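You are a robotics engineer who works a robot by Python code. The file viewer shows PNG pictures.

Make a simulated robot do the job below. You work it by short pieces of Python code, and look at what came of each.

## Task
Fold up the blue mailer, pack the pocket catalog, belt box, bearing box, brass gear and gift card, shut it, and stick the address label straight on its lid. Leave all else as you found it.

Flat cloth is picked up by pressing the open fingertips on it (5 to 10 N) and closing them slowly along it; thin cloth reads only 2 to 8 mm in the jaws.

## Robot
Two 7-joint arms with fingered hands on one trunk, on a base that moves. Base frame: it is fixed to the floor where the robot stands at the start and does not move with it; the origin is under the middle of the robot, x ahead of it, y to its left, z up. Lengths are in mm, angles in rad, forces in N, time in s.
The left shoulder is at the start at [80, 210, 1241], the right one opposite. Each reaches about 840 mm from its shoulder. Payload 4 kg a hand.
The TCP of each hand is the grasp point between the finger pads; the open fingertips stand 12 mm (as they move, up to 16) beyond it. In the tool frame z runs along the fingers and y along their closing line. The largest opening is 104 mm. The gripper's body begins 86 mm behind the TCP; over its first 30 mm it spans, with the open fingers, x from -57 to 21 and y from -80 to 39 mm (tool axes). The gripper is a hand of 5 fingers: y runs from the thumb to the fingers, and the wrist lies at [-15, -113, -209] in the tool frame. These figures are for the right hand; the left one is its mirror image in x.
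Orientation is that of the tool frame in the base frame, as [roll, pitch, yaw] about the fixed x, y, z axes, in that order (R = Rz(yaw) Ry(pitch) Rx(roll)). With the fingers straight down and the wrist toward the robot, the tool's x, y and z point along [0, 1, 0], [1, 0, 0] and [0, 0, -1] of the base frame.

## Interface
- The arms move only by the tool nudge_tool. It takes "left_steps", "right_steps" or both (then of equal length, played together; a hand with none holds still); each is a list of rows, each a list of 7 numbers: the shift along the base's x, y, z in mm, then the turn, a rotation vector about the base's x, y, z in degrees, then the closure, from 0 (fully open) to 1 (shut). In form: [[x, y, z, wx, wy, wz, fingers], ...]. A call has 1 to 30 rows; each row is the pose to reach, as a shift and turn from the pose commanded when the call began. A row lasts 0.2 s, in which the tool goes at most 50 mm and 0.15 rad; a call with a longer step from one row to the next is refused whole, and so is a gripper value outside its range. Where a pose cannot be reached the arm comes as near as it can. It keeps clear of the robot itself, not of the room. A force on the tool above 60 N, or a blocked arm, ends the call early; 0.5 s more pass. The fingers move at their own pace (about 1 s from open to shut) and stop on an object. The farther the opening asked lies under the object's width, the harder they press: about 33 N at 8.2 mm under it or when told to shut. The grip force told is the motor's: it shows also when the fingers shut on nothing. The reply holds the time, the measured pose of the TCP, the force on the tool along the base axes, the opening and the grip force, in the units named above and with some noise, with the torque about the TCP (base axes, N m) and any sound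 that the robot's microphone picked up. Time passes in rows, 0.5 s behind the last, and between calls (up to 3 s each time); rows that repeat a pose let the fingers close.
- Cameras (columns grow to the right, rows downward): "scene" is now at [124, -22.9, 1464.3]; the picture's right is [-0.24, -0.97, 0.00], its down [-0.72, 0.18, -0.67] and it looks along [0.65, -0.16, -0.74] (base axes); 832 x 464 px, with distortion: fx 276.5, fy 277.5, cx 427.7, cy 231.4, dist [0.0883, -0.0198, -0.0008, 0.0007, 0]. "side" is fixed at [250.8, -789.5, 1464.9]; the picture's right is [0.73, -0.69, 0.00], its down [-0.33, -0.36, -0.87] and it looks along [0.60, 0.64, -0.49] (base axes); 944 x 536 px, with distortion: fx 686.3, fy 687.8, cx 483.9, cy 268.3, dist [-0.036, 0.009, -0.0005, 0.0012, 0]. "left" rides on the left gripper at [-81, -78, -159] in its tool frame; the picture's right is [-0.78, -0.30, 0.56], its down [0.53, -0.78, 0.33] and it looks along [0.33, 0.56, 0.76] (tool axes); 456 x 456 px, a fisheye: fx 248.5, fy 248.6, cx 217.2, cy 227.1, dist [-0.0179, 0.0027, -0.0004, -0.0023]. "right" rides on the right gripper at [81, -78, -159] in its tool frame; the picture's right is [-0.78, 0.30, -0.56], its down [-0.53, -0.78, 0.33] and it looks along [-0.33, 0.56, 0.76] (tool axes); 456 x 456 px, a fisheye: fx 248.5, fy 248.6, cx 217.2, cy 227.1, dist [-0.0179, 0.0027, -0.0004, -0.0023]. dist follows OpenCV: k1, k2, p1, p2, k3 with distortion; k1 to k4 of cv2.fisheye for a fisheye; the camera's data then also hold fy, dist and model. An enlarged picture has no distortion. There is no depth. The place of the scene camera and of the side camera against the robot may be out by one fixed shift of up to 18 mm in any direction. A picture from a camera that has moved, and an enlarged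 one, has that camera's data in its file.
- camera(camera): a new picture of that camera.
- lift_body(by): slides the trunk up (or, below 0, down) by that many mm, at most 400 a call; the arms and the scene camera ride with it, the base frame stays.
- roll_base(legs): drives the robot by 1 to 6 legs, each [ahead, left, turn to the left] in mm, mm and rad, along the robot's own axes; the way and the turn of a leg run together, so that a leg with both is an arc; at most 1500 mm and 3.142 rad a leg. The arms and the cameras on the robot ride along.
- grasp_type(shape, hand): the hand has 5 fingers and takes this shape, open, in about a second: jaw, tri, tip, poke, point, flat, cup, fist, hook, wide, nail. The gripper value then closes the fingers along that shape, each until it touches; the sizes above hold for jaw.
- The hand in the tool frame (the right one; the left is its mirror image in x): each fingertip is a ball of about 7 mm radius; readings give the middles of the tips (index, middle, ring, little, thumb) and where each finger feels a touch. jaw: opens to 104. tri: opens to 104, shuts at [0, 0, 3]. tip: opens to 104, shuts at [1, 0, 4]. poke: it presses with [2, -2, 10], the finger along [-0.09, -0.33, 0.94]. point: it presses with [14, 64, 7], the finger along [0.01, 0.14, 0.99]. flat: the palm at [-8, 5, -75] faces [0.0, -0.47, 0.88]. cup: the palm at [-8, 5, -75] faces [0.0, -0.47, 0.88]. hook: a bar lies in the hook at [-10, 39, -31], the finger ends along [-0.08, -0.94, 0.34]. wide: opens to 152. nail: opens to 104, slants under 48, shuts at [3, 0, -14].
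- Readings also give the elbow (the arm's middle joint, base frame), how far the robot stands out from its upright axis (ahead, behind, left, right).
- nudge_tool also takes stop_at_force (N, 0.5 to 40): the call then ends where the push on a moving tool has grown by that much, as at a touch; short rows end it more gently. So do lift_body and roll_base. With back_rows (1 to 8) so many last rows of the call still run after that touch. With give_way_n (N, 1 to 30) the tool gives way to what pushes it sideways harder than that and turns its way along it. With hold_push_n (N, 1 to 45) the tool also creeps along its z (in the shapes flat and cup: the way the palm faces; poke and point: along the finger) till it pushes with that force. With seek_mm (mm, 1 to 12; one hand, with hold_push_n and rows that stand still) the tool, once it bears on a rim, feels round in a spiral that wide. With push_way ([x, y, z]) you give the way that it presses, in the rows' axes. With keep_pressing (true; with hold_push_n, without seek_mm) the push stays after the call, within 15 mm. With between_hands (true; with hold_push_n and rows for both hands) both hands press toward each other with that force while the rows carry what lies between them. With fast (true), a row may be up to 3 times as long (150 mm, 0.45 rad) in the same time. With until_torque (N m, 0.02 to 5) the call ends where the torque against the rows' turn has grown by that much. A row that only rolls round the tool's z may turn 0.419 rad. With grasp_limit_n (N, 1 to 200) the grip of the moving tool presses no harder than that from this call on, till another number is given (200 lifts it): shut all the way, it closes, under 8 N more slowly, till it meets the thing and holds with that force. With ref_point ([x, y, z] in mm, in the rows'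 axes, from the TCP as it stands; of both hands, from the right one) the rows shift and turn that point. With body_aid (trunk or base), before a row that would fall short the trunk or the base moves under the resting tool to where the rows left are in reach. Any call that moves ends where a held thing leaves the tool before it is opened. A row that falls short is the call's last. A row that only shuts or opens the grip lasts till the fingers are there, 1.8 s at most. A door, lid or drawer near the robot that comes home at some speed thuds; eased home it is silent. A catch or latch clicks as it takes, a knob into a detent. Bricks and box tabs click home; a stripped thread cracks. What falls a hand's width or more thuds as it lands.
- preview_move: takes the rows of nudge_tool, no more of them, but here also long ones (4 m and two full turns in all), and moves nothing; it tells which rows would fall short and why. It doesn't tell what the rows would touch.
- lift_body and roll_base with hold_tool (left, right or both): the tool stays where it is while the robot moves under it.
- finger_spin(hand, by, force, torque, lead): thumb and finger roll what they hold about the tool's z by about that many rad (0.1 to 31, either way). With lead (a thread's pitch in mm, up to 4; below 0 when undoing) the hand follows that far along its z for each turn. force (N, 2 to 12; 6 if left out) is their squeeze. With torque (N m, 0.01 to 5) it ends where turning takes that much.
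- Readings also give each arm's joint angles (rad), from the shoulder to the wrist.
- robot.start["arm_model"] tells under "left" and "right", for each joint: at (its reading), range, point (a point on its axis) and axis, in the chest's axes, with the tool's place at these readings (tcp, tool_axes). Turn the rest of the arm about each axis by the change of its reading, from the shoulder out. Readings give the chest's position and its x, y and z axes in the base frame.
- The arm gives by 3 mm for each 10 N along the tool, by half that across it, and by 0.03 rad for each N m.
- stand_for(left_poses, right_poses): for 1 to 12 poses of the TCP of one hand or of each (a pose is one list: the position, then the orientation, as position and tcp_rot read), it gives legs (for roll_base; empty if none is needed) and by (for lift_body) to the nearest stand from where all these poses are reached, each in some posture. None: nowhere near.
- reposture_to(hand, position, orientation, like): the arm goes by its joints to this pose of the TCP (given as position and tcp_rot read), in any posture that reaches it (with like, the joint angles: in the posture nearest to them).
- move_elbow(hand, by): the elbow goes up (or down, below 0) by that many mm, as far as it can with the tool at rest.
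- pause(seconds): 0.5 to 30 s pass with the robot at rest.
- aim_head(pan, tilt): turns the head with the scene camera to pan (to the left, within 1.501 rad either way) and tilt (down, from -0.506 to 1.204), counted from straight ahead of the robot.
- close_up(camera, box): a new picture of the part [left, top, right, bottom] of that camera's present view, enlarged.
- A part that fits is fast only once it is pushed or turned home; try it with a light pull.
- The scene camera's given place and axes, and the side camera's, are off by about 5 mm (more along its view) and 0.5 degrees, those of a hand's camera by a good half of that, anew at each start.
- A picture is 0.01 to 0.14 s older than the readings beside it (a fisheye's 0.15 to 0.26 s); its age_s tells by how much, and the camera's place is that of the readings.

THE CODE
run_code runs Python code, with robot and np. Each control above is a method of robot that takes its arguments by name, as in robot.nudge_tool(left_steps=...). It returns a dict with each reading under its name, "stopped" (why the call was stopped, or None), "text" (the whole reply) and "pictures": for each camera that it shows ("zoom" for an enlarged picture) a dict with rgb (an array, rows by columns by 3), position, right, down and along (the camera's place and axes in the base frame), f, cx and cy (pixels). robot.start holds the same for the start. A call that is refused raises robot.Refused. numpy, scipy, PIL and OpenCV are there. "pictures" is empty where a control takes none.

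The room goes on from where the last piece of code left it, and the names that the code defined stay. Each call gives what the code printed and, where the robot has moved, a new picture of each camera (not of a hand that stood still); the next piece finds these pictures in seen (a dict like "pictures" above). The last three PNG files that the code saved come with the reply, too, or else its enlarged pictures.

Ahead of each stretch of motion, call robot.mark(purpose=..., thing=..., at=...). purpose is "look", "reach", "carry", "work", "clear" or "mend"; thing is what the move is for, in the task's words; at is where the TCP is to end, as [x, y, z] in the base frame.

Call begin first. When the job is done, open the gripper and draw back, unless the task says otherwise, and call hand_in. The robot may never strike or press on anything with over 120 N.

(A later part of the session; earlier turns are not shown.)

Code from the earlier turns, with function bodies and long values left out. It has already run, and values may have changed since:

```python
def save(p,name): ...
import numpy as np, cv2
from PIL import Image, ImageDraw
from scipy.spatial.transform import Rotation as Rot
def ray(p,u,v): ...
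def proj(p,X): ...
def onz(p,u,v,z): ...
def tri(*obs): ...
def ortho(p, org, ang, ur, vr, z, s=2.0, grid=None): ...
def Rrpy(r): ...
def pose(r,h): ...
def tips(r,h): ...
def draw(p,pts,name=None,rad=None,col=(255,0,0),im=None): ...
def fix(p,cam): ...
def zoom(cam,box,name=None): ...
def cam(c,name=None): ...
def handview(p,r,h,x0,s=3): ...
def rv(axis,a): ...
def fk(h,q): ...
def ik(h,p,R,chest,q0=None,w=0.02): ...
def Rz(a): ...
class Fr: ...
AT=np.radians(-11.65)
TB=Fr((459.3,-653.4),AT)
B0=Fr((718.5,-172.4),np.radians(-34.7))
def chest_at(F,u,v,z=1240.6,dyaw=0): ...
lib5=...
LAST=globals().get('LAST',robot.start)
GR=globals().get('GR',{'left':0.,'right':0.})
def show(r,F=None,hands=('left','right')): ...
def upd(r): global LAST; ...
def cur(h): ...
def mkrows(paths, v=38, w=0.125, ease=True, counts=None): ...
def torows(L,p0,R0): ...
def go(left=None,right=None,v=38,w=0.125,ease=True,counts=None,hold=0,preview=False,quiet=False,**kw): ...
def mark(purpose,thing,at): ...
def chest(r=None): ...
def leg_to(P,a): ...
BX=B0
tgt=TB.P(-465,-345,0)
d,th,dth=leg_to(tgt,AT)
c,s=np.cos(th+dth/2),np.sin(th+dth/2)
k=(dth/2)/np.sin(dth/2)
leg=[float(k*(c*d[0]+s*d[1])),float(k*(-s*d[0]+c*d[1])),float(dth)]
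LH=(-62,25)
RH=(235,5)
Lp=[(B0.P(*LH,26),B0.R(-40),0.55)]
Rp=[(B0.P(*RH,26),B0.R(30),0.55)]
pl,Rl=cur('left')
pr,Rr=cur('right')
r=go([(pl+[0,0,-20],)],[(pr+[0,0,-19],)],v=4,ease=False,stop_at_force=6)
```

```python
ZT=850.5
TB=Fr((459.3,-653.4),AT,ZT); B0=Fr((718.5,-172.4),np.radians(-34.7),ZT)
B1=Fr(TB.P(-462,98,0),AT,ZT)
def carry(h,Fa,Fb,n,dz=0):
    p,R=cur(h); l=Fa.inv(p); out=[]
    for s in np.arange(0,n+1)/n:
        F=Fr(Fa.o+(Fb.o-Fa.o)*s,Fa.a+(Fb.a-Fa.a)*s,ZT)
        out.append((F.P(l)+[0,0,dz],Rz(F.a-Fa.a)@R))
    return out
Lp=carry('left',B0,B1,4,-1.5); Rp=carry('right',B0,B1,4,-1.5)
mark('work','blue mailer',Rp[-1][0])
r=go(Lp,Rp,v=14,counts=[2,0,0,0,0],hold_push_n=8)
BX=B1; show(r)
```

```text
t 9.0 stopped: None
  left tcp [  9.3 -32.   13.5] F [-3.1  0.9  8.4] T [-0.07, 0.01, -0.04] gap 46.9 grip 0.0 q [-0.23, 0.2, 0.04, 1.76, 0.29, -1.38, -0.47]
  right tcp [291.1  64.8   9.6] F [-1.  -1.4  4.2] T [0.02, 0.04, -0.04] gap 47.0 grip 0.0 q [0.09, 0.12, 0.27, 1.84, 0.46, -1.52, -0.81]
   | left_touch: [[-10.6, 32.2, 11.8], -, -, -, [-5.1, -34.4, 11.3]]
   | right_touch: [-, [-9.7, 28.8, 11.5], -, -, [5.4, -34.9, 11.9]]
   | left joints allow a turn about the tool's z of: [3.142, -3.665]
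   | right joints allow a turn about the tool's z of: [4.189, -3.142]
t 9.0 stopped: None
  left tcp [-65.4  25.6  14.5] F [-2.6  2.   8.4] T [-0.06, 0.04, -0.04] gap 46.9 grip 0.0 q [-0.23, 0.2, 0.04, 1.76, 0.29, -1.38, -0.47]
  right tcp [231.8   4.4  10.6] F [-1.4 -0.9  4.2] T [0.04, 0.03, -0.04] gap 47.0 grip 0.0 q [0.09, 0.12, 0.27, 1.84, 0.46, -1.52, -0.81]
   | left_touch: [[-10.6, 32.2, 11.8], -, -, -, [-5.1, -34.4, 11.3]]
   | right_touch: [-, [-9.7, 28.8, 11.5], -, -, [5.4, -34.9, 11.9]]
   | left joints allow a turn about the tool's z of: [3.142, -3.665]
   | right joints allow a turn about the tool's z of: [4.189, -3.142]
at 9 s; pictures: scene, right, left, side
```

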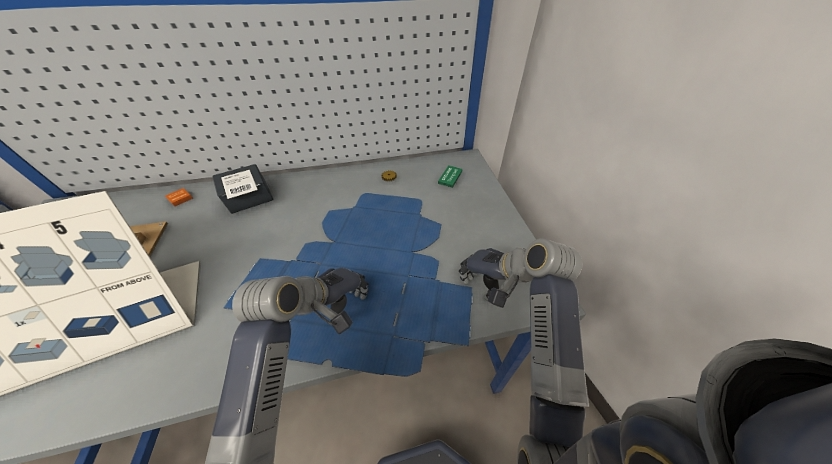

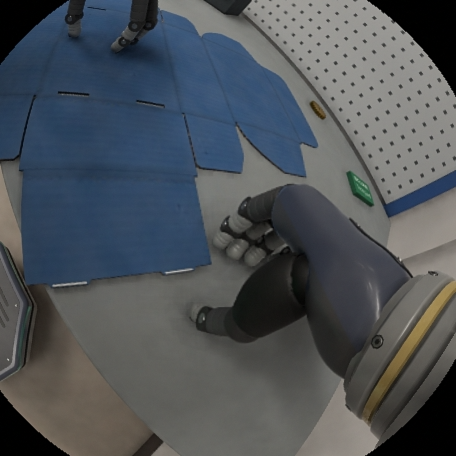

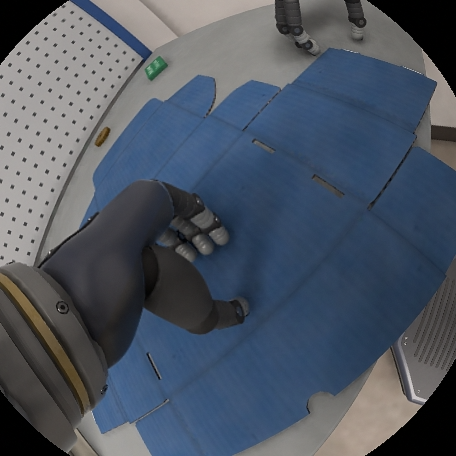

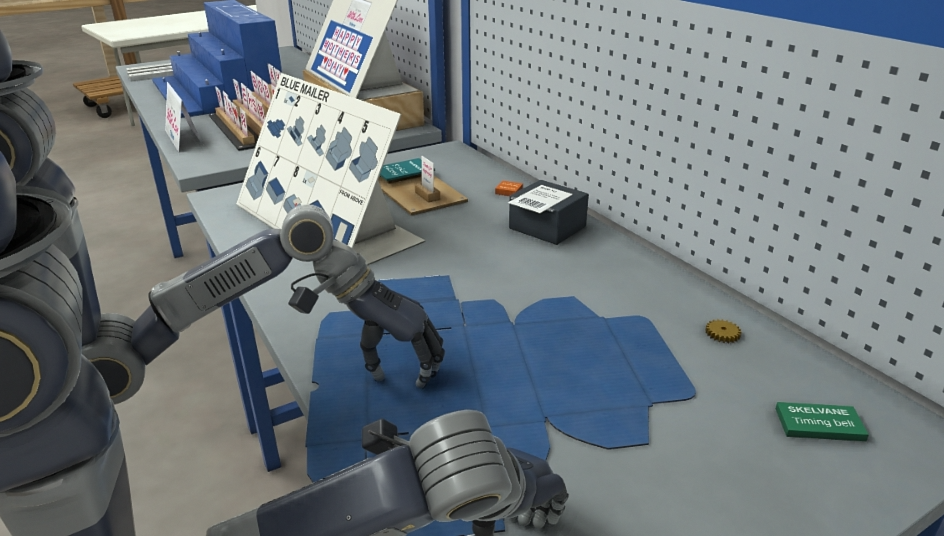

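```python
BX=B0
pl,Rl=cur('left'); pr,Rr=cur('right')
Lp=[(pl+[0,0,14],Rl,0.45),(B0.P(-50,15,26),B0.R(-55),0.1)]
Rp=[(pr+[0,0,18],Rr,0.45),(B0.P(205,0,26),B0.R(20),0.1)]
mark('mend','blue mailer',B0.P(205,0,14))
r=go(Lp,Rp,quiet=True)
pl,Rl=cur('left'); pr,Rr=cur('right')
r=go([(B0.P(-50,15,8),B0.R(-55))],[(B0.P(205,0,7.5),B0.R(20))],v=4,ease=False,stop_at_force=6)
print(r['left_fingertips'],r['right_fingertips'])
```

```text
t 12.7 stopped: stopped in row 5 (left hand): the force on the tool changed by as much as was asked; the commanded pose now lies on the row's line, as far along as the tool got
  left tcp [-48.7  13.6  14.5] F [-0.5  0.7  2. ] T [0.06, -0.12, 0.03] gap 94.9 grip 0.0 q [-0.01, 0.59, 0.04, 1.23, 0.62, -1.66, -1.28]
  right tcp [205.7   1.6  15. ] F [-0.5  0.   1.4] T [0.07, -0.03, -0.01] gap 94.6 grip 0.0 q [-0.26, -0.07, -0.06, 2.02, -0.24, -1.35, 0.36]
   | left_touch: [-, [8.0, 55.6, 10.1], -, -, -]
   | right_touch: [-, [-9.6, 55.6, 11.4], -, -, -]
   | left joints allow a turn about the tool's z of: [1.92, -4.014]
   | right joints allow a turn about the tool's z of: [1.222, -4.189]
   | stopped in row 5 (left hand): the force on the tool changed by as much as was asked; the commanded pose now lies on the row's line, as far along as the tool got
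[[-6.0, 53.3, 4.1], [10.6, 53.8, 3.7], [27.5, 54.1, 0.4], [42.6, 54.0, -17.0], [-0.2, -54.6, 2.2]] [[6.3, 53.6, 3.8], [-10.6, 53.9, 3.9], [-26.8, 54.5, 0.8], [-43.0, 52.8, -17.5], [-0.3, -55.0, 2.6]]
at 13 s; pictures: scene, right, left, side
```

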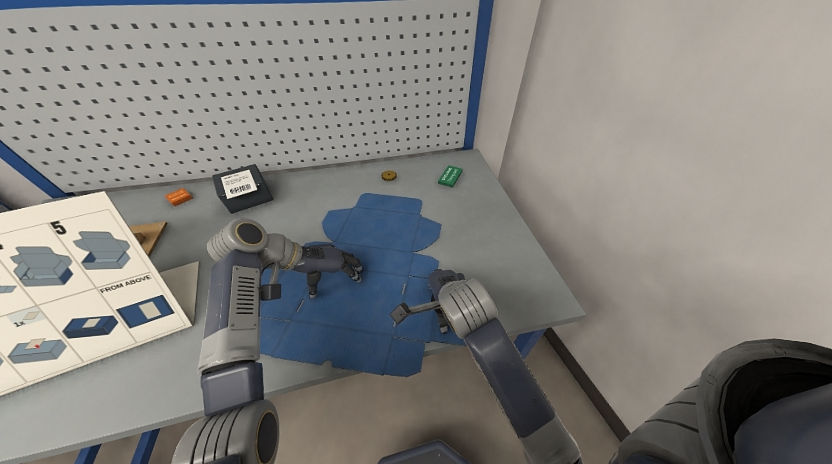

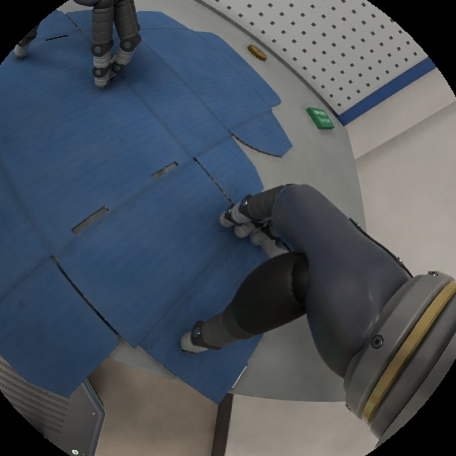

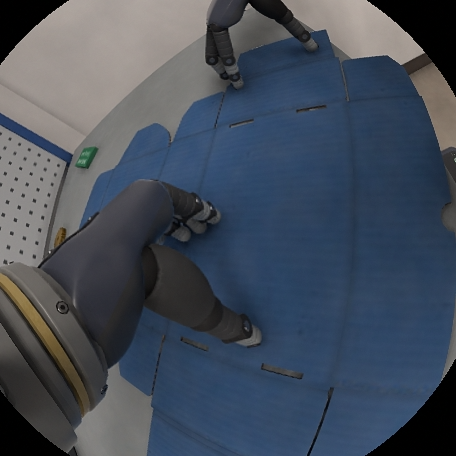

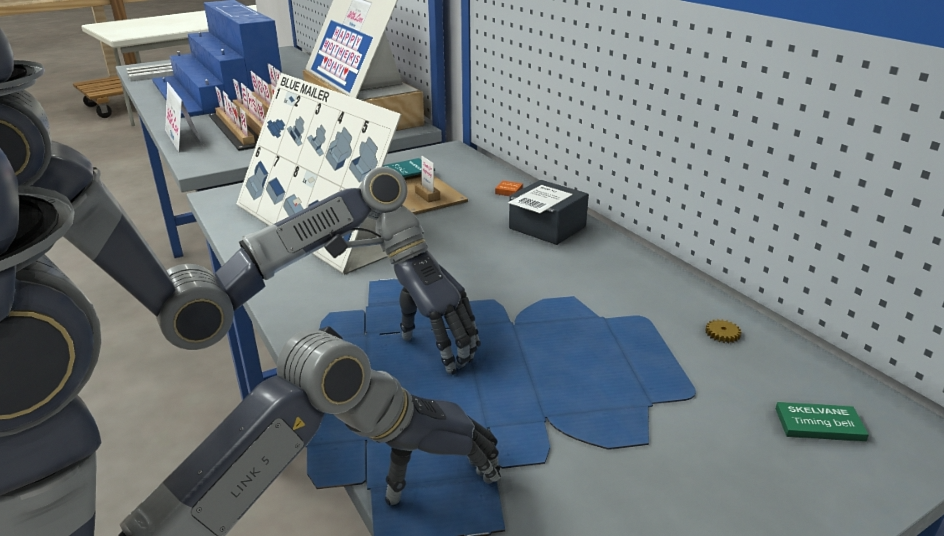

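```python
Bm=Fr(B0.o+(B1.o-B0.o)*0.3,B0.a+(B1.a-B0.a)*0.3,ZT)
Lp=carry('left',B0,Bm,1,-1.5); Rp=carry('right',B0,Bm,1,-1.5)
mark('work','blue mailer',B1.P(205,0,14))
BX=Bm
r=go(Lp,Rp,v=12,counts=[2,0],hold_push_n=8)
lib6='''
def rotx(a): return rv([1,0,0],np.radians(a))
def roty(a): return rv([0,1,0],np.radians(a))
def panels(A=None):
    # mid-plane outlines in the box frame; A: fold angles in degrees
    g=lambda k:(A or {}).get(k,0.); P={}; h=1.5
    def T(R,t,Rp=np.eye(3),tp=np.zeros(3)): return Rp@R, Rp@np.array(t,float)+tp
    def add(n,F,pts): P[n]=np.array([[x,y,0] for x,y in pts],float)@F[0].T+F[1]
    I=(np.eye(3),np.array([0,0,h])); add('base',I,[(-120.5,-77),(120.5,-77),(120.5,77),(-120.5,77)])
    for n,sv in(('front',-1),('back',1)):
        F=T(rotx(sv*g(n)),(0,sv*77,0),*I); add(n,F,[(-118,0),(118,0),(118,sv*78),(-118,sv*78)])
        for m,su in(('L',-1),('R',1)):
            E=T(roty(-su*g(n+m)),(su*118,0,0),*F); add(n+m,E,[(su*x,sv*y) for x,y in[(0,3),(70,3),(72,6),(72,60),(48,73),(0,76)]])
        if n=='back':
            Ld=T(rotx(g('lid')),(0,78,0),*F); add('lid',Ld,[(-110,0),(110,0),(110,149),(-110,149)])
            Fl=T(rotx(g('flap')),(0,149,0),*Ld); add('flap',Fl,[(-106,0),(106,0),(106,52),(100,66),(86,72),(-86,72),(-100,66),(-106,52)])
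            for m,su in(('L',-1),('R',1)):
                E=T(roty(-su*g('wing'+m)),(su*110,0,0),*Ld); add('wing'+m,E,[(su*x,y) for x,y in[(0,2),(14,4),(28,12),(42,25),(56,43),(70,65),(70,119),(0,143)]])
    for m,su in(('L',-1),('R',1)):
        O=T(roty(-su*g('side'+m)),(su*120.5,0,0),*I); add('side'+m,O,[(0,-78),(su*79.5,-78),(su*79.5,78),(0,78)])
        Sp=T(roty(-su*g('roll'+m)/2),(su*79.5,0,0),*O)
        N=T(roty(-su*g('roll'+m)/2),(su*7,0,0),*Sp); add('inner'+m,N,[(0,-74),(su*76,-72),(su*76,72),(0,74)])
    return P
def overlay(p,F,A=None,name=None,only=None,col=(255,255,0)):
    im=np.asarray(p['rgb']).astype(np.uint8).copy()
    for k,pts in panels(A).items():
        if only and k not in only: continue
        q=np.vstack([np.linspace(a,b,6) for a,b in zip(pts,np.roll(pts,-1,0))]); X=F.P(q)
        if np.min((X-p['position'])@p['along'])<20: continue
        cv2.polylines(im,[np.round(proj(p,X)*8).astype(np.int32)],True,col,1,cv2.LINE_AA,3)
    if name: Image.fromarray(im).save(name)
    return im
def zoomat(c,X,half,name=None):
    p=cam(c); u,v=proj(p,X)[0]; H,W=p['rgb'].shape[:2]
    a=half*p['f']/np.linalg.norm(X-p['position']); a=min(a,H/2-1); b=min(a*W/H,W/2-1)
    u=np.clip(u,b,W-b); v=np.clip(v,a,H-a)
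    return zoom(c,[u-b,v-a,u+b,v+a],name)
'''
open('lib.py','a').write(lib6); exec(lib6)
p=zoomat('scene',Bm.P(0,60,0),260); overlay(p,Bm,None,'z1.png');
```

```text
t 14.4 stopped: None
  left tcp [-50.8  15.4  13.7] F [-3.2  2.6  8.6] T [0.33, -0.27, 0.17] gap 95.6 grip 0.1 q [-0.06, 0.48, 0.05, 1.39, 0.59, -1.6, -1.13]
  right tcp [203.4   0.1  14.3] F [-2.  -2.2  8.2] T [0.32, 0.09, 0.1] gap 95.0 grip 0.1 q [-0.18, -0.09, 0.04, 2.03, -0.04, -1.28, 0.07]
   | left_touch: [-, [7.8, 56.8, 12.3], -, -, [0.4, -54.8, 10.3]]
   | right_touch: [-, [-10.0, 55.7, 12.0], -, -, [0.8, -55.3, 9.9]]
   | left joints allow a turn about the tool's z of: [2.269, -4.014]
   | right joints allow a turn about the tool's z of: [1.396, -3.84]
at 14 s; pictures: scene, right, left, side, z1.png
```

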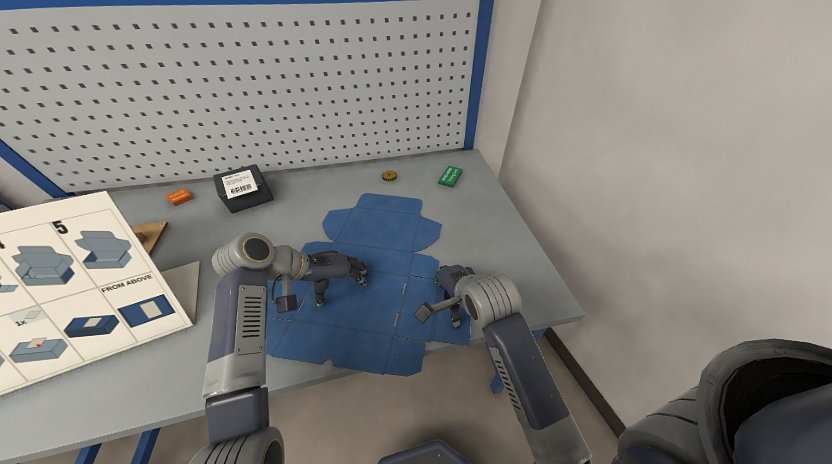

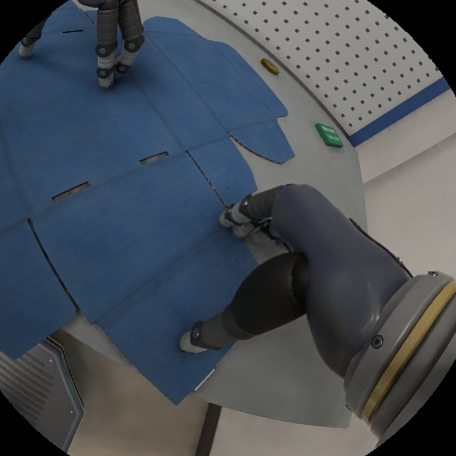

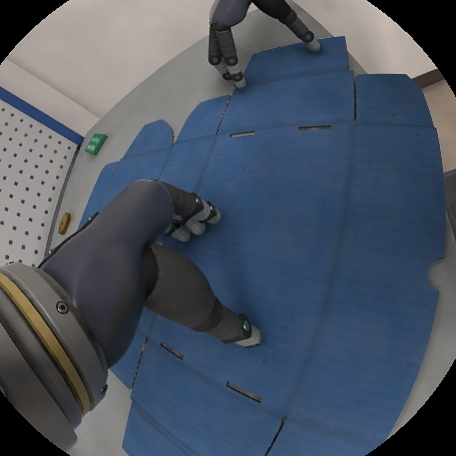

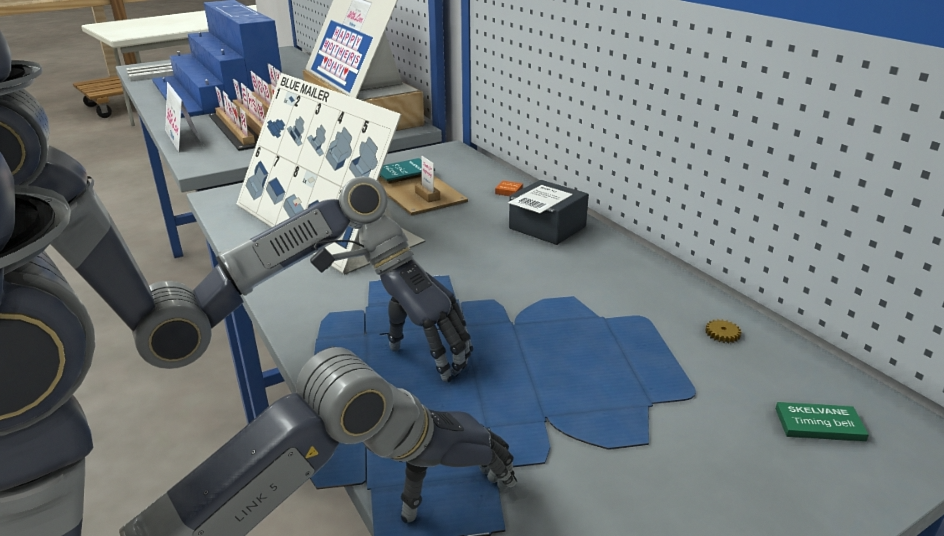

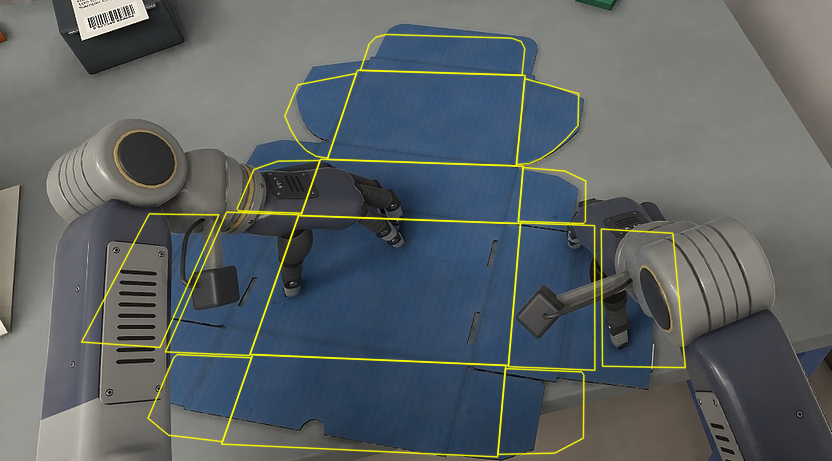

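```python
BX=B0
pl,Rl=cur('left'); pr,Rr=cur('right')
Lp=[(pl+[0,0,8],Rl,0.15),(B0.P(-48,24,20),B0.R(-60),0.35),(B0.P(-48,24,12),B0.R(-60),0.35)]
Rp=[(pr+[0,0,20],Rr,0.05),(B0.P(180,-70,60),B0.R(20,10),0.0),(B0.P(165,-110,70),B0.R(20,15),0.0)]
mark('reach','blue mailer front wall',B0.P(100,-125,5))
r=go(Lp,Rp,quiet=True)
r=upd(robot.grasp_type(shape='nail',hand='right')); GR['right']=0.; print(r['right_fingertips'])
r=go(None,[(B0.P(125,-165,50),B0.R(20,15),0.58)],hold=2)
print(r['right_fingertips'])
p=zoomat('side',cur('right')[0]+[0,0,30],90,'z1.png'); zoom('right',[150,170,300,340],'z2.png');
```

```text
[[0.4, 57.8, 1.6], [-9.2, -2.4, -42.4], [-26.8, -7.6, -50.9], [-36.8, -9.7, -54.6], [-0.1, -59.5, 0.4]]
t 19.0 stopped: None
  left tcp [-48.   24.5  14.3] F [-3.  -4.3 12.5] T [0.31, -0.33, -0.01] gap 66.6 grip 0.0 q [-0.01, 0.66, 0.02, 1.12, 0.63, -1.67, -1.35]
  right tcp [ 127.8 -166.5   50.4] F [0.2 0.1 0.6] T [-0.01, 0.02, -0.04] gap 41.2 grip 0.1 q [-0.62, -0.15, -0.66, 2.07, -0.95, -1.59, 1.1]
   | left_mean force: [-0.98, 5.16, 12.76]
   | left_touch: [-, [9.7, 40.6, 11.6], -, -, -]
   | right_mean force: [0.28, 0.43, -0.03]
   | right joints allow a turn about the tool's z of: [0.349, -2.269]
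[[1.6, 26.1, -14.1], [-9.0, -3.9, -47.2], [-25.2, -6.9, -55.8], [-36.5, -8.2, -62.6], [2.0, -26.8, -14.4]]
at 19 s; pictures: scene, right, left, side, z1.png, z2.png
```

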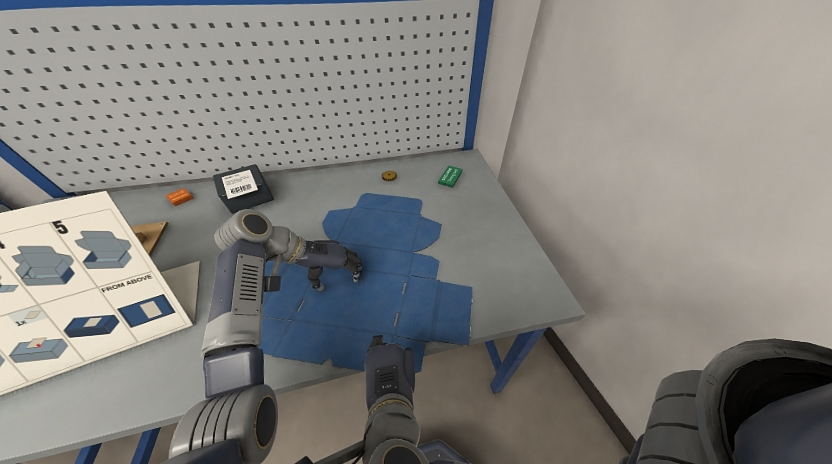

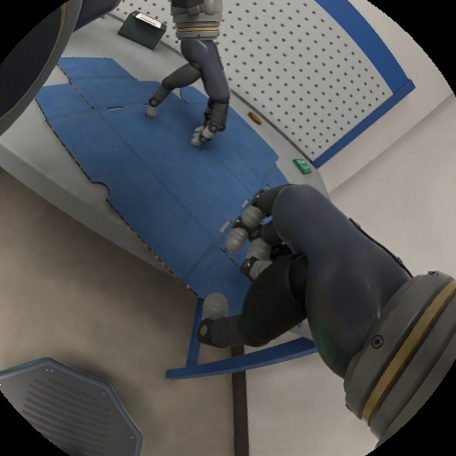

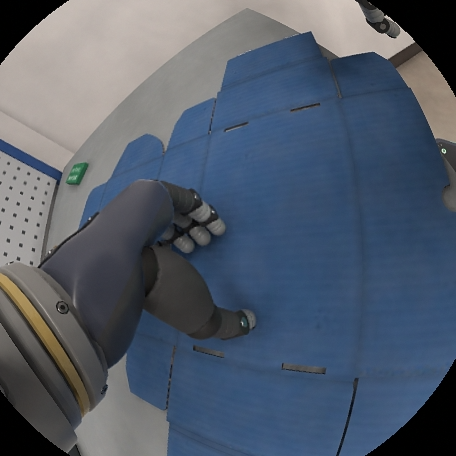

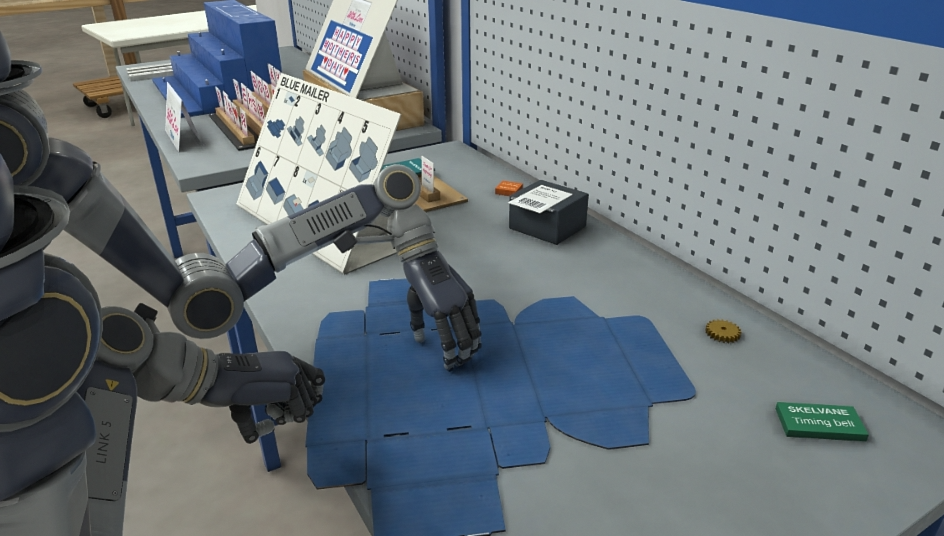

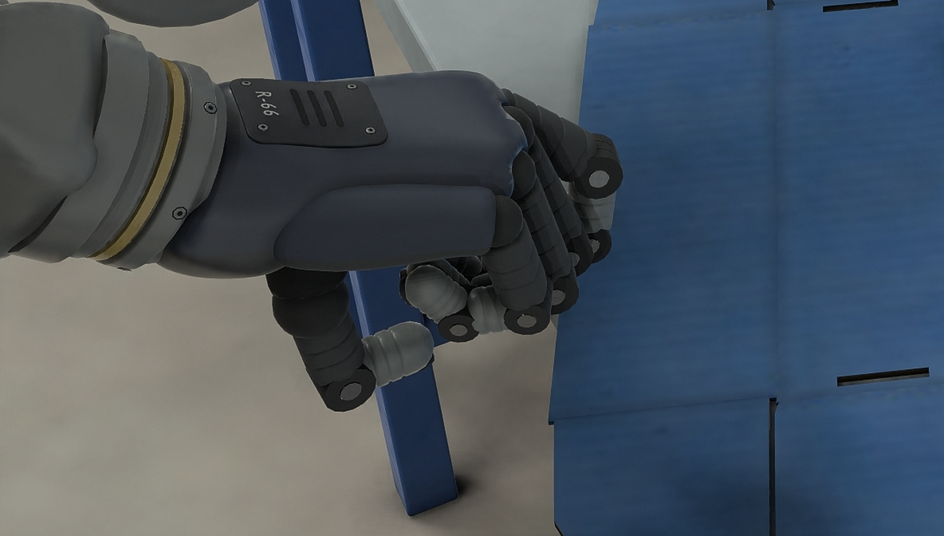

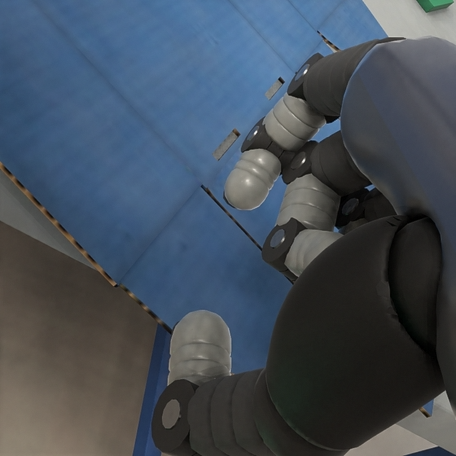

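```python
def handview(p,r,h,x0,s=6,yr=(-75,75),zr=(-100,20)):
    P,R=pose(r,h)
    ys=np.arange(*yr,1/s); zs=np.arange(*zr,1/s); Y,Z=np.meshgrid(ys,zs)
    X=P+x0*R[:,0]+Y[...,None]*R[:,1]+Z[...,None]*R[:,2]
    px=proj(p,X.reshape(-1,3)).reshape(Y.shape+(2,)).astype(np.float32)
    im=cv2.remap(np.asarray(p['rgb']).astype(np.uint8),px[...,0],px[...,1],cv2.INTER_CUBIC)
    im=np.clip(255*(im/255.)**0.7,0,255).astype(np.uint8)
    for y in range(-70,80,10):
        cv2.putText(im,str(y),(int((y-yr[0])*s),12),0,0.35,(255,255,0),1)
        for z in range(-100,20,10): cv2.circle(im,(int((y-yr[0])*s),int((z-zr[0])*s)),1,(255,0,0),-1)
    for z in range(-90,20,10): cv2.putText(im,str(z),(0,int((z-zr[0])*s)),0,0.35,(255,255,0),1)
    return im
p=zoomat('side',cur('right')[0]+[0,0,30],90); p2=zoom('right',[130,150,320,380])
Image.fromarray(np.hstack([handview(p,LAST,'right',2,5),handview(p2,LAST,'right',2,5)])).save('z1.png')
```

```text
at 19 s; pictures: z1.png
```

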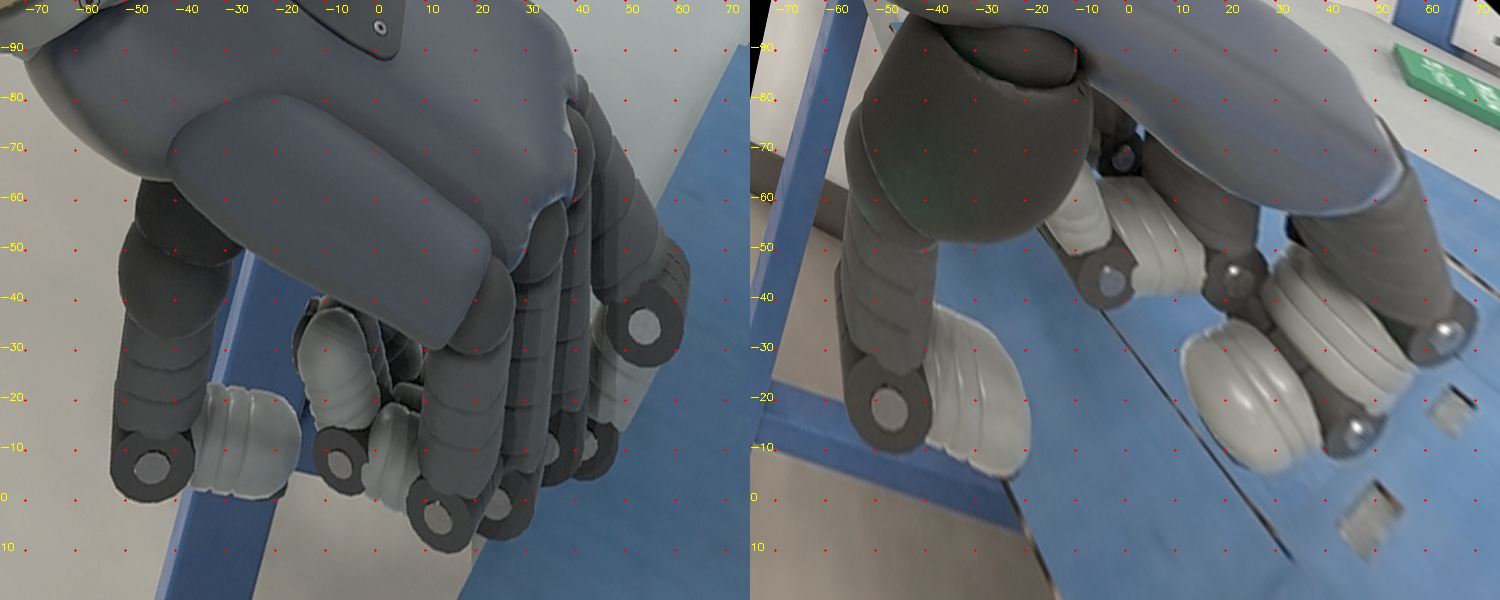

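```python
TH=np.array([2.0,-26.8,-14.4]); IX=np.array([1.6,26.1,-14.1])
def attip(X,R,t): return np.array(X)-R@t
def frontpt(th,u=104,r=66,off=8.5):
    a=np.radians(th); return B0.P(u,-77-r*np.cos(a)-off*np.sin(a),1.5+r*np.sin(a)-off*np.cos(a))
print('table edge clearance',TB.inv(frontpt(0)))
ch=chest(); q=LAST['right_joint angles']
for yaw,pit in[(20,30),(35,30),(45,30),(45,38),(55,38)]:
    R=B0.R(yaw,pit); p=attip(frontpt(0,off=12),R,TH)
    qq,e,ea,P=ik('right',p,R,ch,q); print(yaw,pit,np.round(qq,2).tolist(),round(e,1),'elbow',TB.inv(P[3]),'wrist',TB.inv(P[5]),'index',B0.inv(p+R@IX))
R=B0.R(42,33)
path=[(attip(frontpt(0,r=95,off=5),R,TH),R),(attip(frontpt(0,r=88,off=12),R,TH),R),(attip(frontpt(0,off=12),R,TH),R)]
for th in range(10,110,10):
    Rr=B0.R(42-12*th/100,33-23*th/100); path.append((attip(frontpt(th),Rr,TH),Rr))
go(None,path,preview=True);
```

```text
table edge clearance [-483.7  -15.6   -7. ]
20 30 [-0.6, -0.19, -0.55, 1.72, -1.24, -1.21, 1.43] 0.0 elbow [-204.4 -316.9   99.4] wrist [-475.8 -188.8  114.8] index [ 88.7 -99.7  15.7]
35 30 [-0.66, -0.32, -0.34, 1.82, -1.18, -0.84, 1.26] 0.0 elbow [-180.1 -346.   111.9] wrist [-431.3 -180.8  114.8] index [  78.  -105.1   15.7]
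45 30 [-0.69, -0.38, -0.22, 1.86, -1.02, -0.59, 1.07] 0.0 elbow [-169.6 -358.1  118.9] wrist [-403.4 -169.2  114.8] index [  71.8 -110.2   15.7]
45 38 [-0.81, -0.41, -0.16, 1.8, -1.43, -0.58, 1.5] 0.0 elbow [-152.1 -354.   123.7] wrist [-397.5 -183.8   89.6] index [  74.7 -113.1   21.8]
55 38 [-0.75, -0.46, -0.07, 1.82, -1.34, -0.26, 1.37] 0.0 elbow [-152.1 -369.8  129.7] wrist [-369.6 -166.3   89.6] index [  69.9 -118.7   21.8]
10 rows: every row is in reach
right fingertips at the last pose, as now bent (base frame): [[654.0, -220.0, 926.0], [617.0, -228.0, 953.0], [611.0, -244.0, 962.0], [608.0, -255.0, 967.0], [599.0, -216.0, 918.0]]
at 19 s; pictures: scene, side
```

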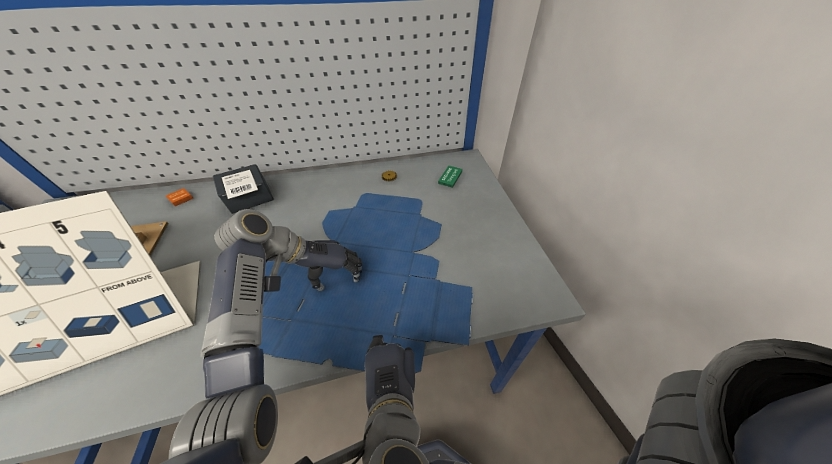

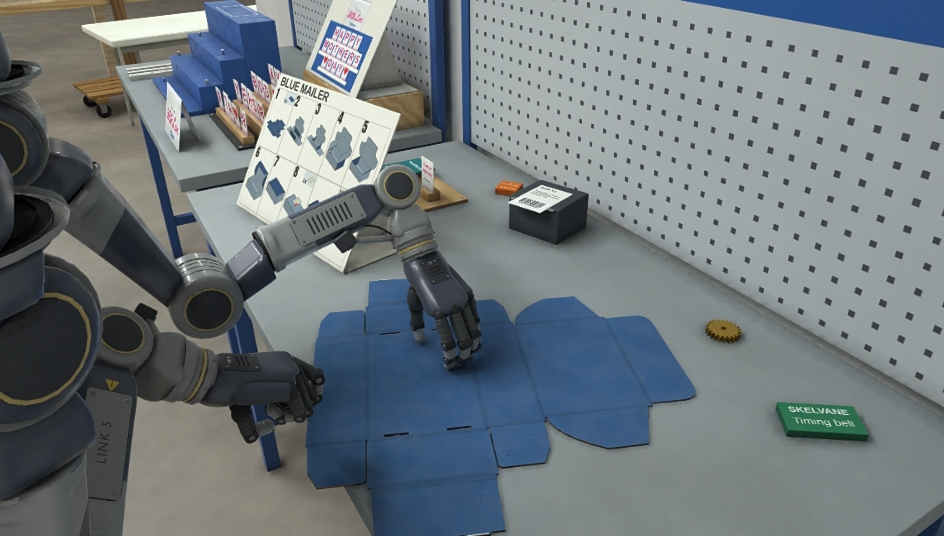

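```python
R=B0.R(40,33)
path=[(attip(frontpt(0,r=97,off=0),R,TH),R),(attip(frontpt(0,r=90,off=11),R,TH),R),(attip(frontpt(0,r=68,off=11),R,TH),R)]
def fR(th): return B0.R(40-10*min(th,100)/100,33-25*min(th,100)/100)
mark('reach','blue mailer front wall',path[-1][0])
r=go(None,path,v=[30,12,10],quiet=True); show(r,hands=['right']); print(B0.inv(tips(r,'right'))[[0,4]])
if not r['stopped']:
    path=[(attip(frontpt(th,r=68-th/20),fR(th),TH),fR(th)) for th in(10,20,30,40)]
    mark('work','blue mailer front wall',path[-1][0])
    r=go(None,path,v=10,hold=2)
    p=zoomat('side',B0.P(40,-100,30),130); overlay(p,B0,{'front':40},'z1.png',only=['base','front','frontL','frontR'])
```

```text
t 21.2 stopped: None
  right tcp [  85.7 -118.5   -7.4] F [0.3 0.1 0.1] T [0.03, 0.03, 0.0] gap 43.0 grip 0.1 q [-0.67, -0.37, -0.3, 1.82, -1.26, -0.69, 1.31]
   | left_touch: [-, [9.0, 40.7, 12.1], -, -, -]
   | right joints allow a turn about the tool's z of: [4.887, -1.047]
[[  74.  -106.1   20.8]
 [ 104.9 -143.5  -10.2]]
t 23.2 stopped: None
  left tcp [-47.3  24.6  15.9] F [-2.2 -0.8 15.3] T [-0.19, 0.16, 0.05] gap 63.4 grip 4.0 q [-0.02, 0.67, 0.01, 1.12, 0.62, -1.68, -1.34]
  right tcp [  88.3 -108.    31.8] F [ 2.6 -1.8 -5.3] T [0.14, 0.12, 0.02] gap 44.1 grip 0.1 q [-0.64, -0.24, -0.34, 1.99, -0.83, -0.99, 0.88]
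   | left_mean force: [0.22, 1.21, 16.16]
   | left_touch: [[-10.8, 40.1, 10.6], [6.3, 44.5, 11.8], -, -, [-3.7, -42.2, 11.5]]
   | right_mean force: [-2.91, -0.77, -4.64]
   | right_touch: [-, -, -, -, [-0.6, -25.4, -20.2]]
   | right joints allow a turn about the tool's z of: [1.222, -2.443]
at 23 s; pictures: scene, right, left, side, z1.png
```

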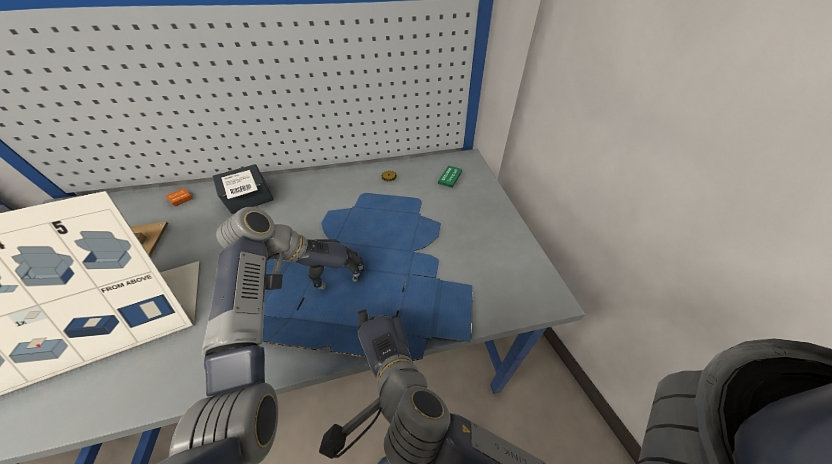

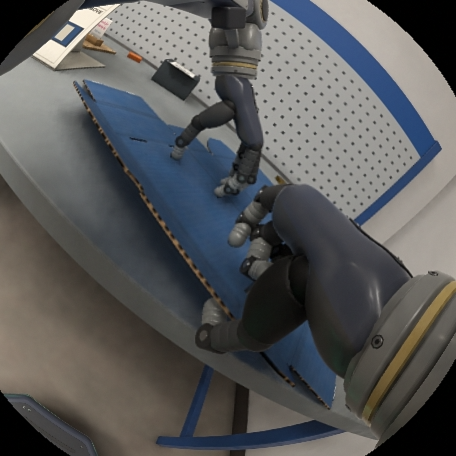

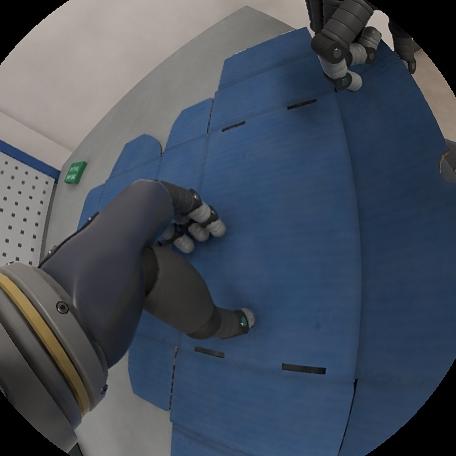

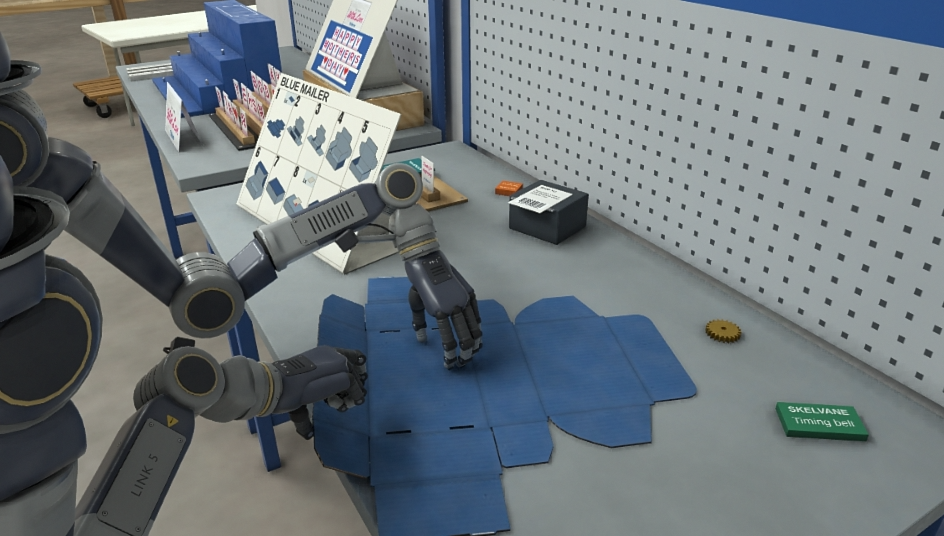

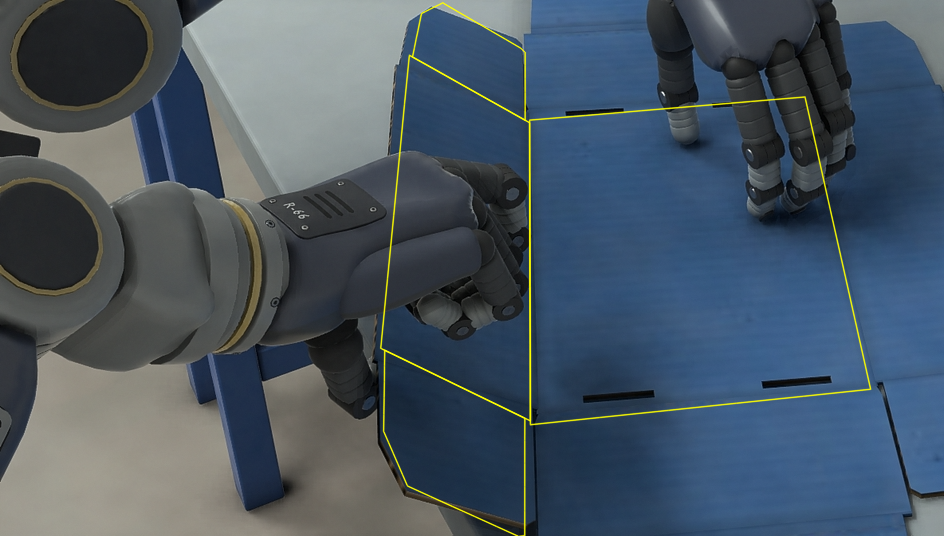

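```python
pl,Rl=cur('left')
def fR(th): return B0.R(40-22*min(th,110)/110,33-27*min(th,110)/110)
ths=list(range(40,115,10))
path=[(attip(frontpt(th,u=104-39*min(1,(th-40)/50),r=65),fR(th),TH),fR(th)) for th in ths]
mark('work','blue mailer front wall',path[-1][0])
r=go([(pl+[0,0,-3.5],Rl)]*len(path),path,v=11,counts=[2]+[0]*(len(path)-1),hold=2)
p=zoomat('side',B0.P(40,-60,30),130); overlay(p,B0,{'front':110},'z1.png',only=['base','front','frontL','frontR']);
```

```text
t 25.9 stopped: None
  left tcp [-46.3  25.8  14.7] F [ 0.6  0.4 15.8] T [0.13, -0.31, 0.03] gap 62.6 grip 0.7 q [-0.02, 0.66, 0.01, 1.12, 0.63, -1.67, -1.35]
  right tcp [ 55.4 -36.6  57.9] F [-0.8 -3.1 -0.3] T [0.02, 0.02, -0.03] gap 44.1 grip 0.0 q [-0.55, 0.3, -0.29, 1.77, -0.49, -1.56, 0.81]
   | left_mean force: [-0.15, 0.21, 16.83]
   | left_touch: [[-10.0, 40.3, 10.9], [9.0, 42.4, 11.8], -, -, [-4.0, -42.8, 10.6]]
   | right_mean force: [-2.86, 2.59, -0.2]
   | right_touch: [-, -, -, -, [-1.6, -25.5, -6.7]]
   | left joints allow a turn about the tool's z of: [1.222, -1.745]
   | right joints allow a turn about the tool's z of: [2.618, -4.189]
at 26 s; pictures: scene, right, side, z1.png
```

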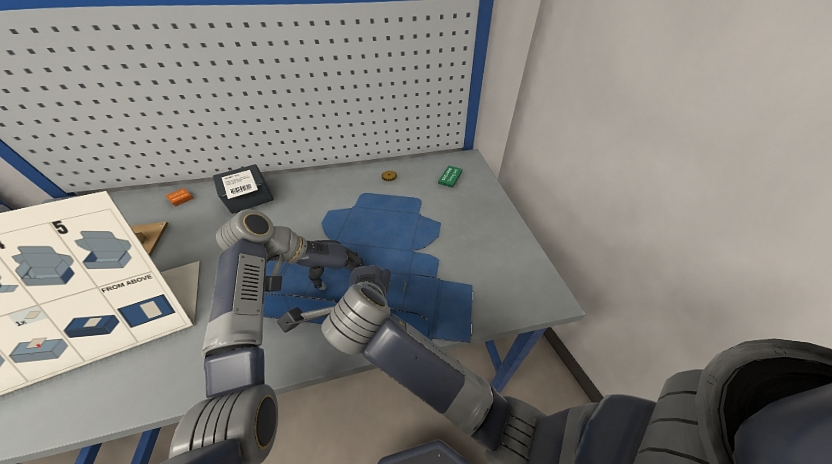

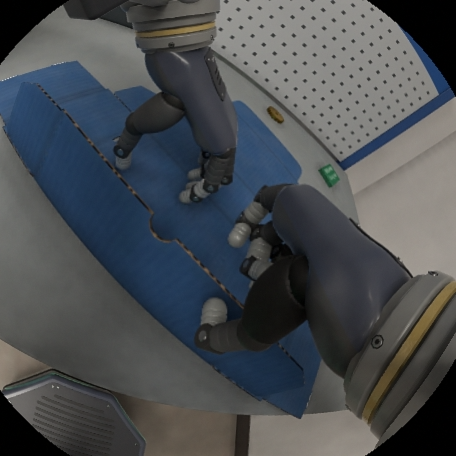

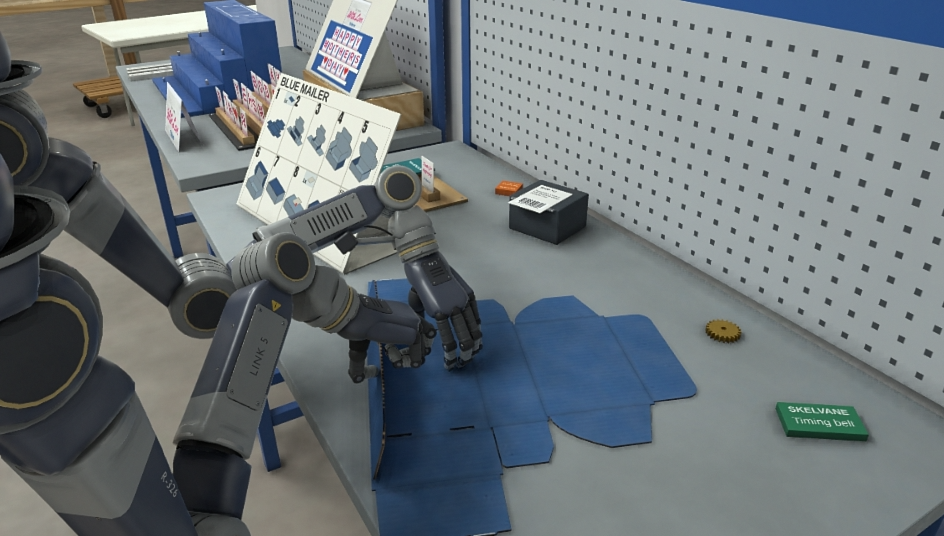

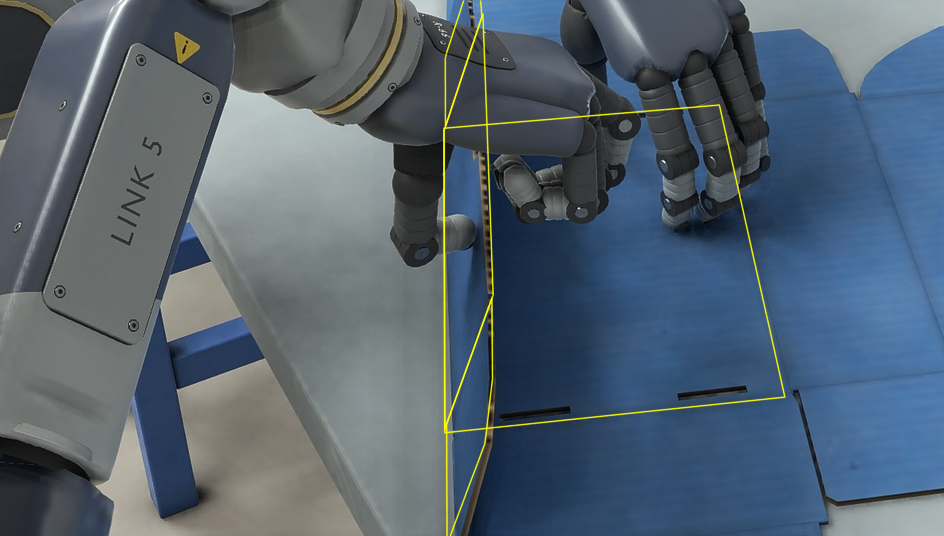

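```python
p0,R0=cur('right')
for k,th in enumerate((97,84,71)):
    pass
path=[(attip(frontpt(th,u=65,r=65),R0,TH),R0) for th in(95,82,72)]
r=go(None,path,v=12,hold=2)
p=zoomat('side',B0.P(40,-60,30),130); overlay(p,B0,{'front':80},'z1.png',only=['base','front','frontL','frontR']);
Zs=p
```

```text
t 27.5 stopped: None
  left tcp [-46.3  25.9  14.7] F [-0.7 -0.8 17.2] T [0.13, -0.33, 0.01] gap 63.0 grip 0.8 q [-0.02, 0.66, 0.01, 1.12, 0.63, -1.67, -1.35]
  right tcp [ 59.1 -75.   48.2] F [ 1.  -0.3  1.2] T [0.0, 0.0, -0.02] gap 44.1 grip 0.0 q [-0.62, 0.23, -0.34, 1.81, -0.55, -1.61, 0.91]
   | left_mean force: [-0.22, 0.54, 16.66]
   | left_touch: [[-10.2, 40.5, 11.4], [9.1, 43.5, 10.3], -, -, [-4.3, -42.7, 10.9]]
   | right_mean force: [-0.41, 0.3, -0.3]
   | right joints allow a turn about the tool's z of: [2.618, -4.538]
at 28 s; pictures: scene, right, side, z1.png
```

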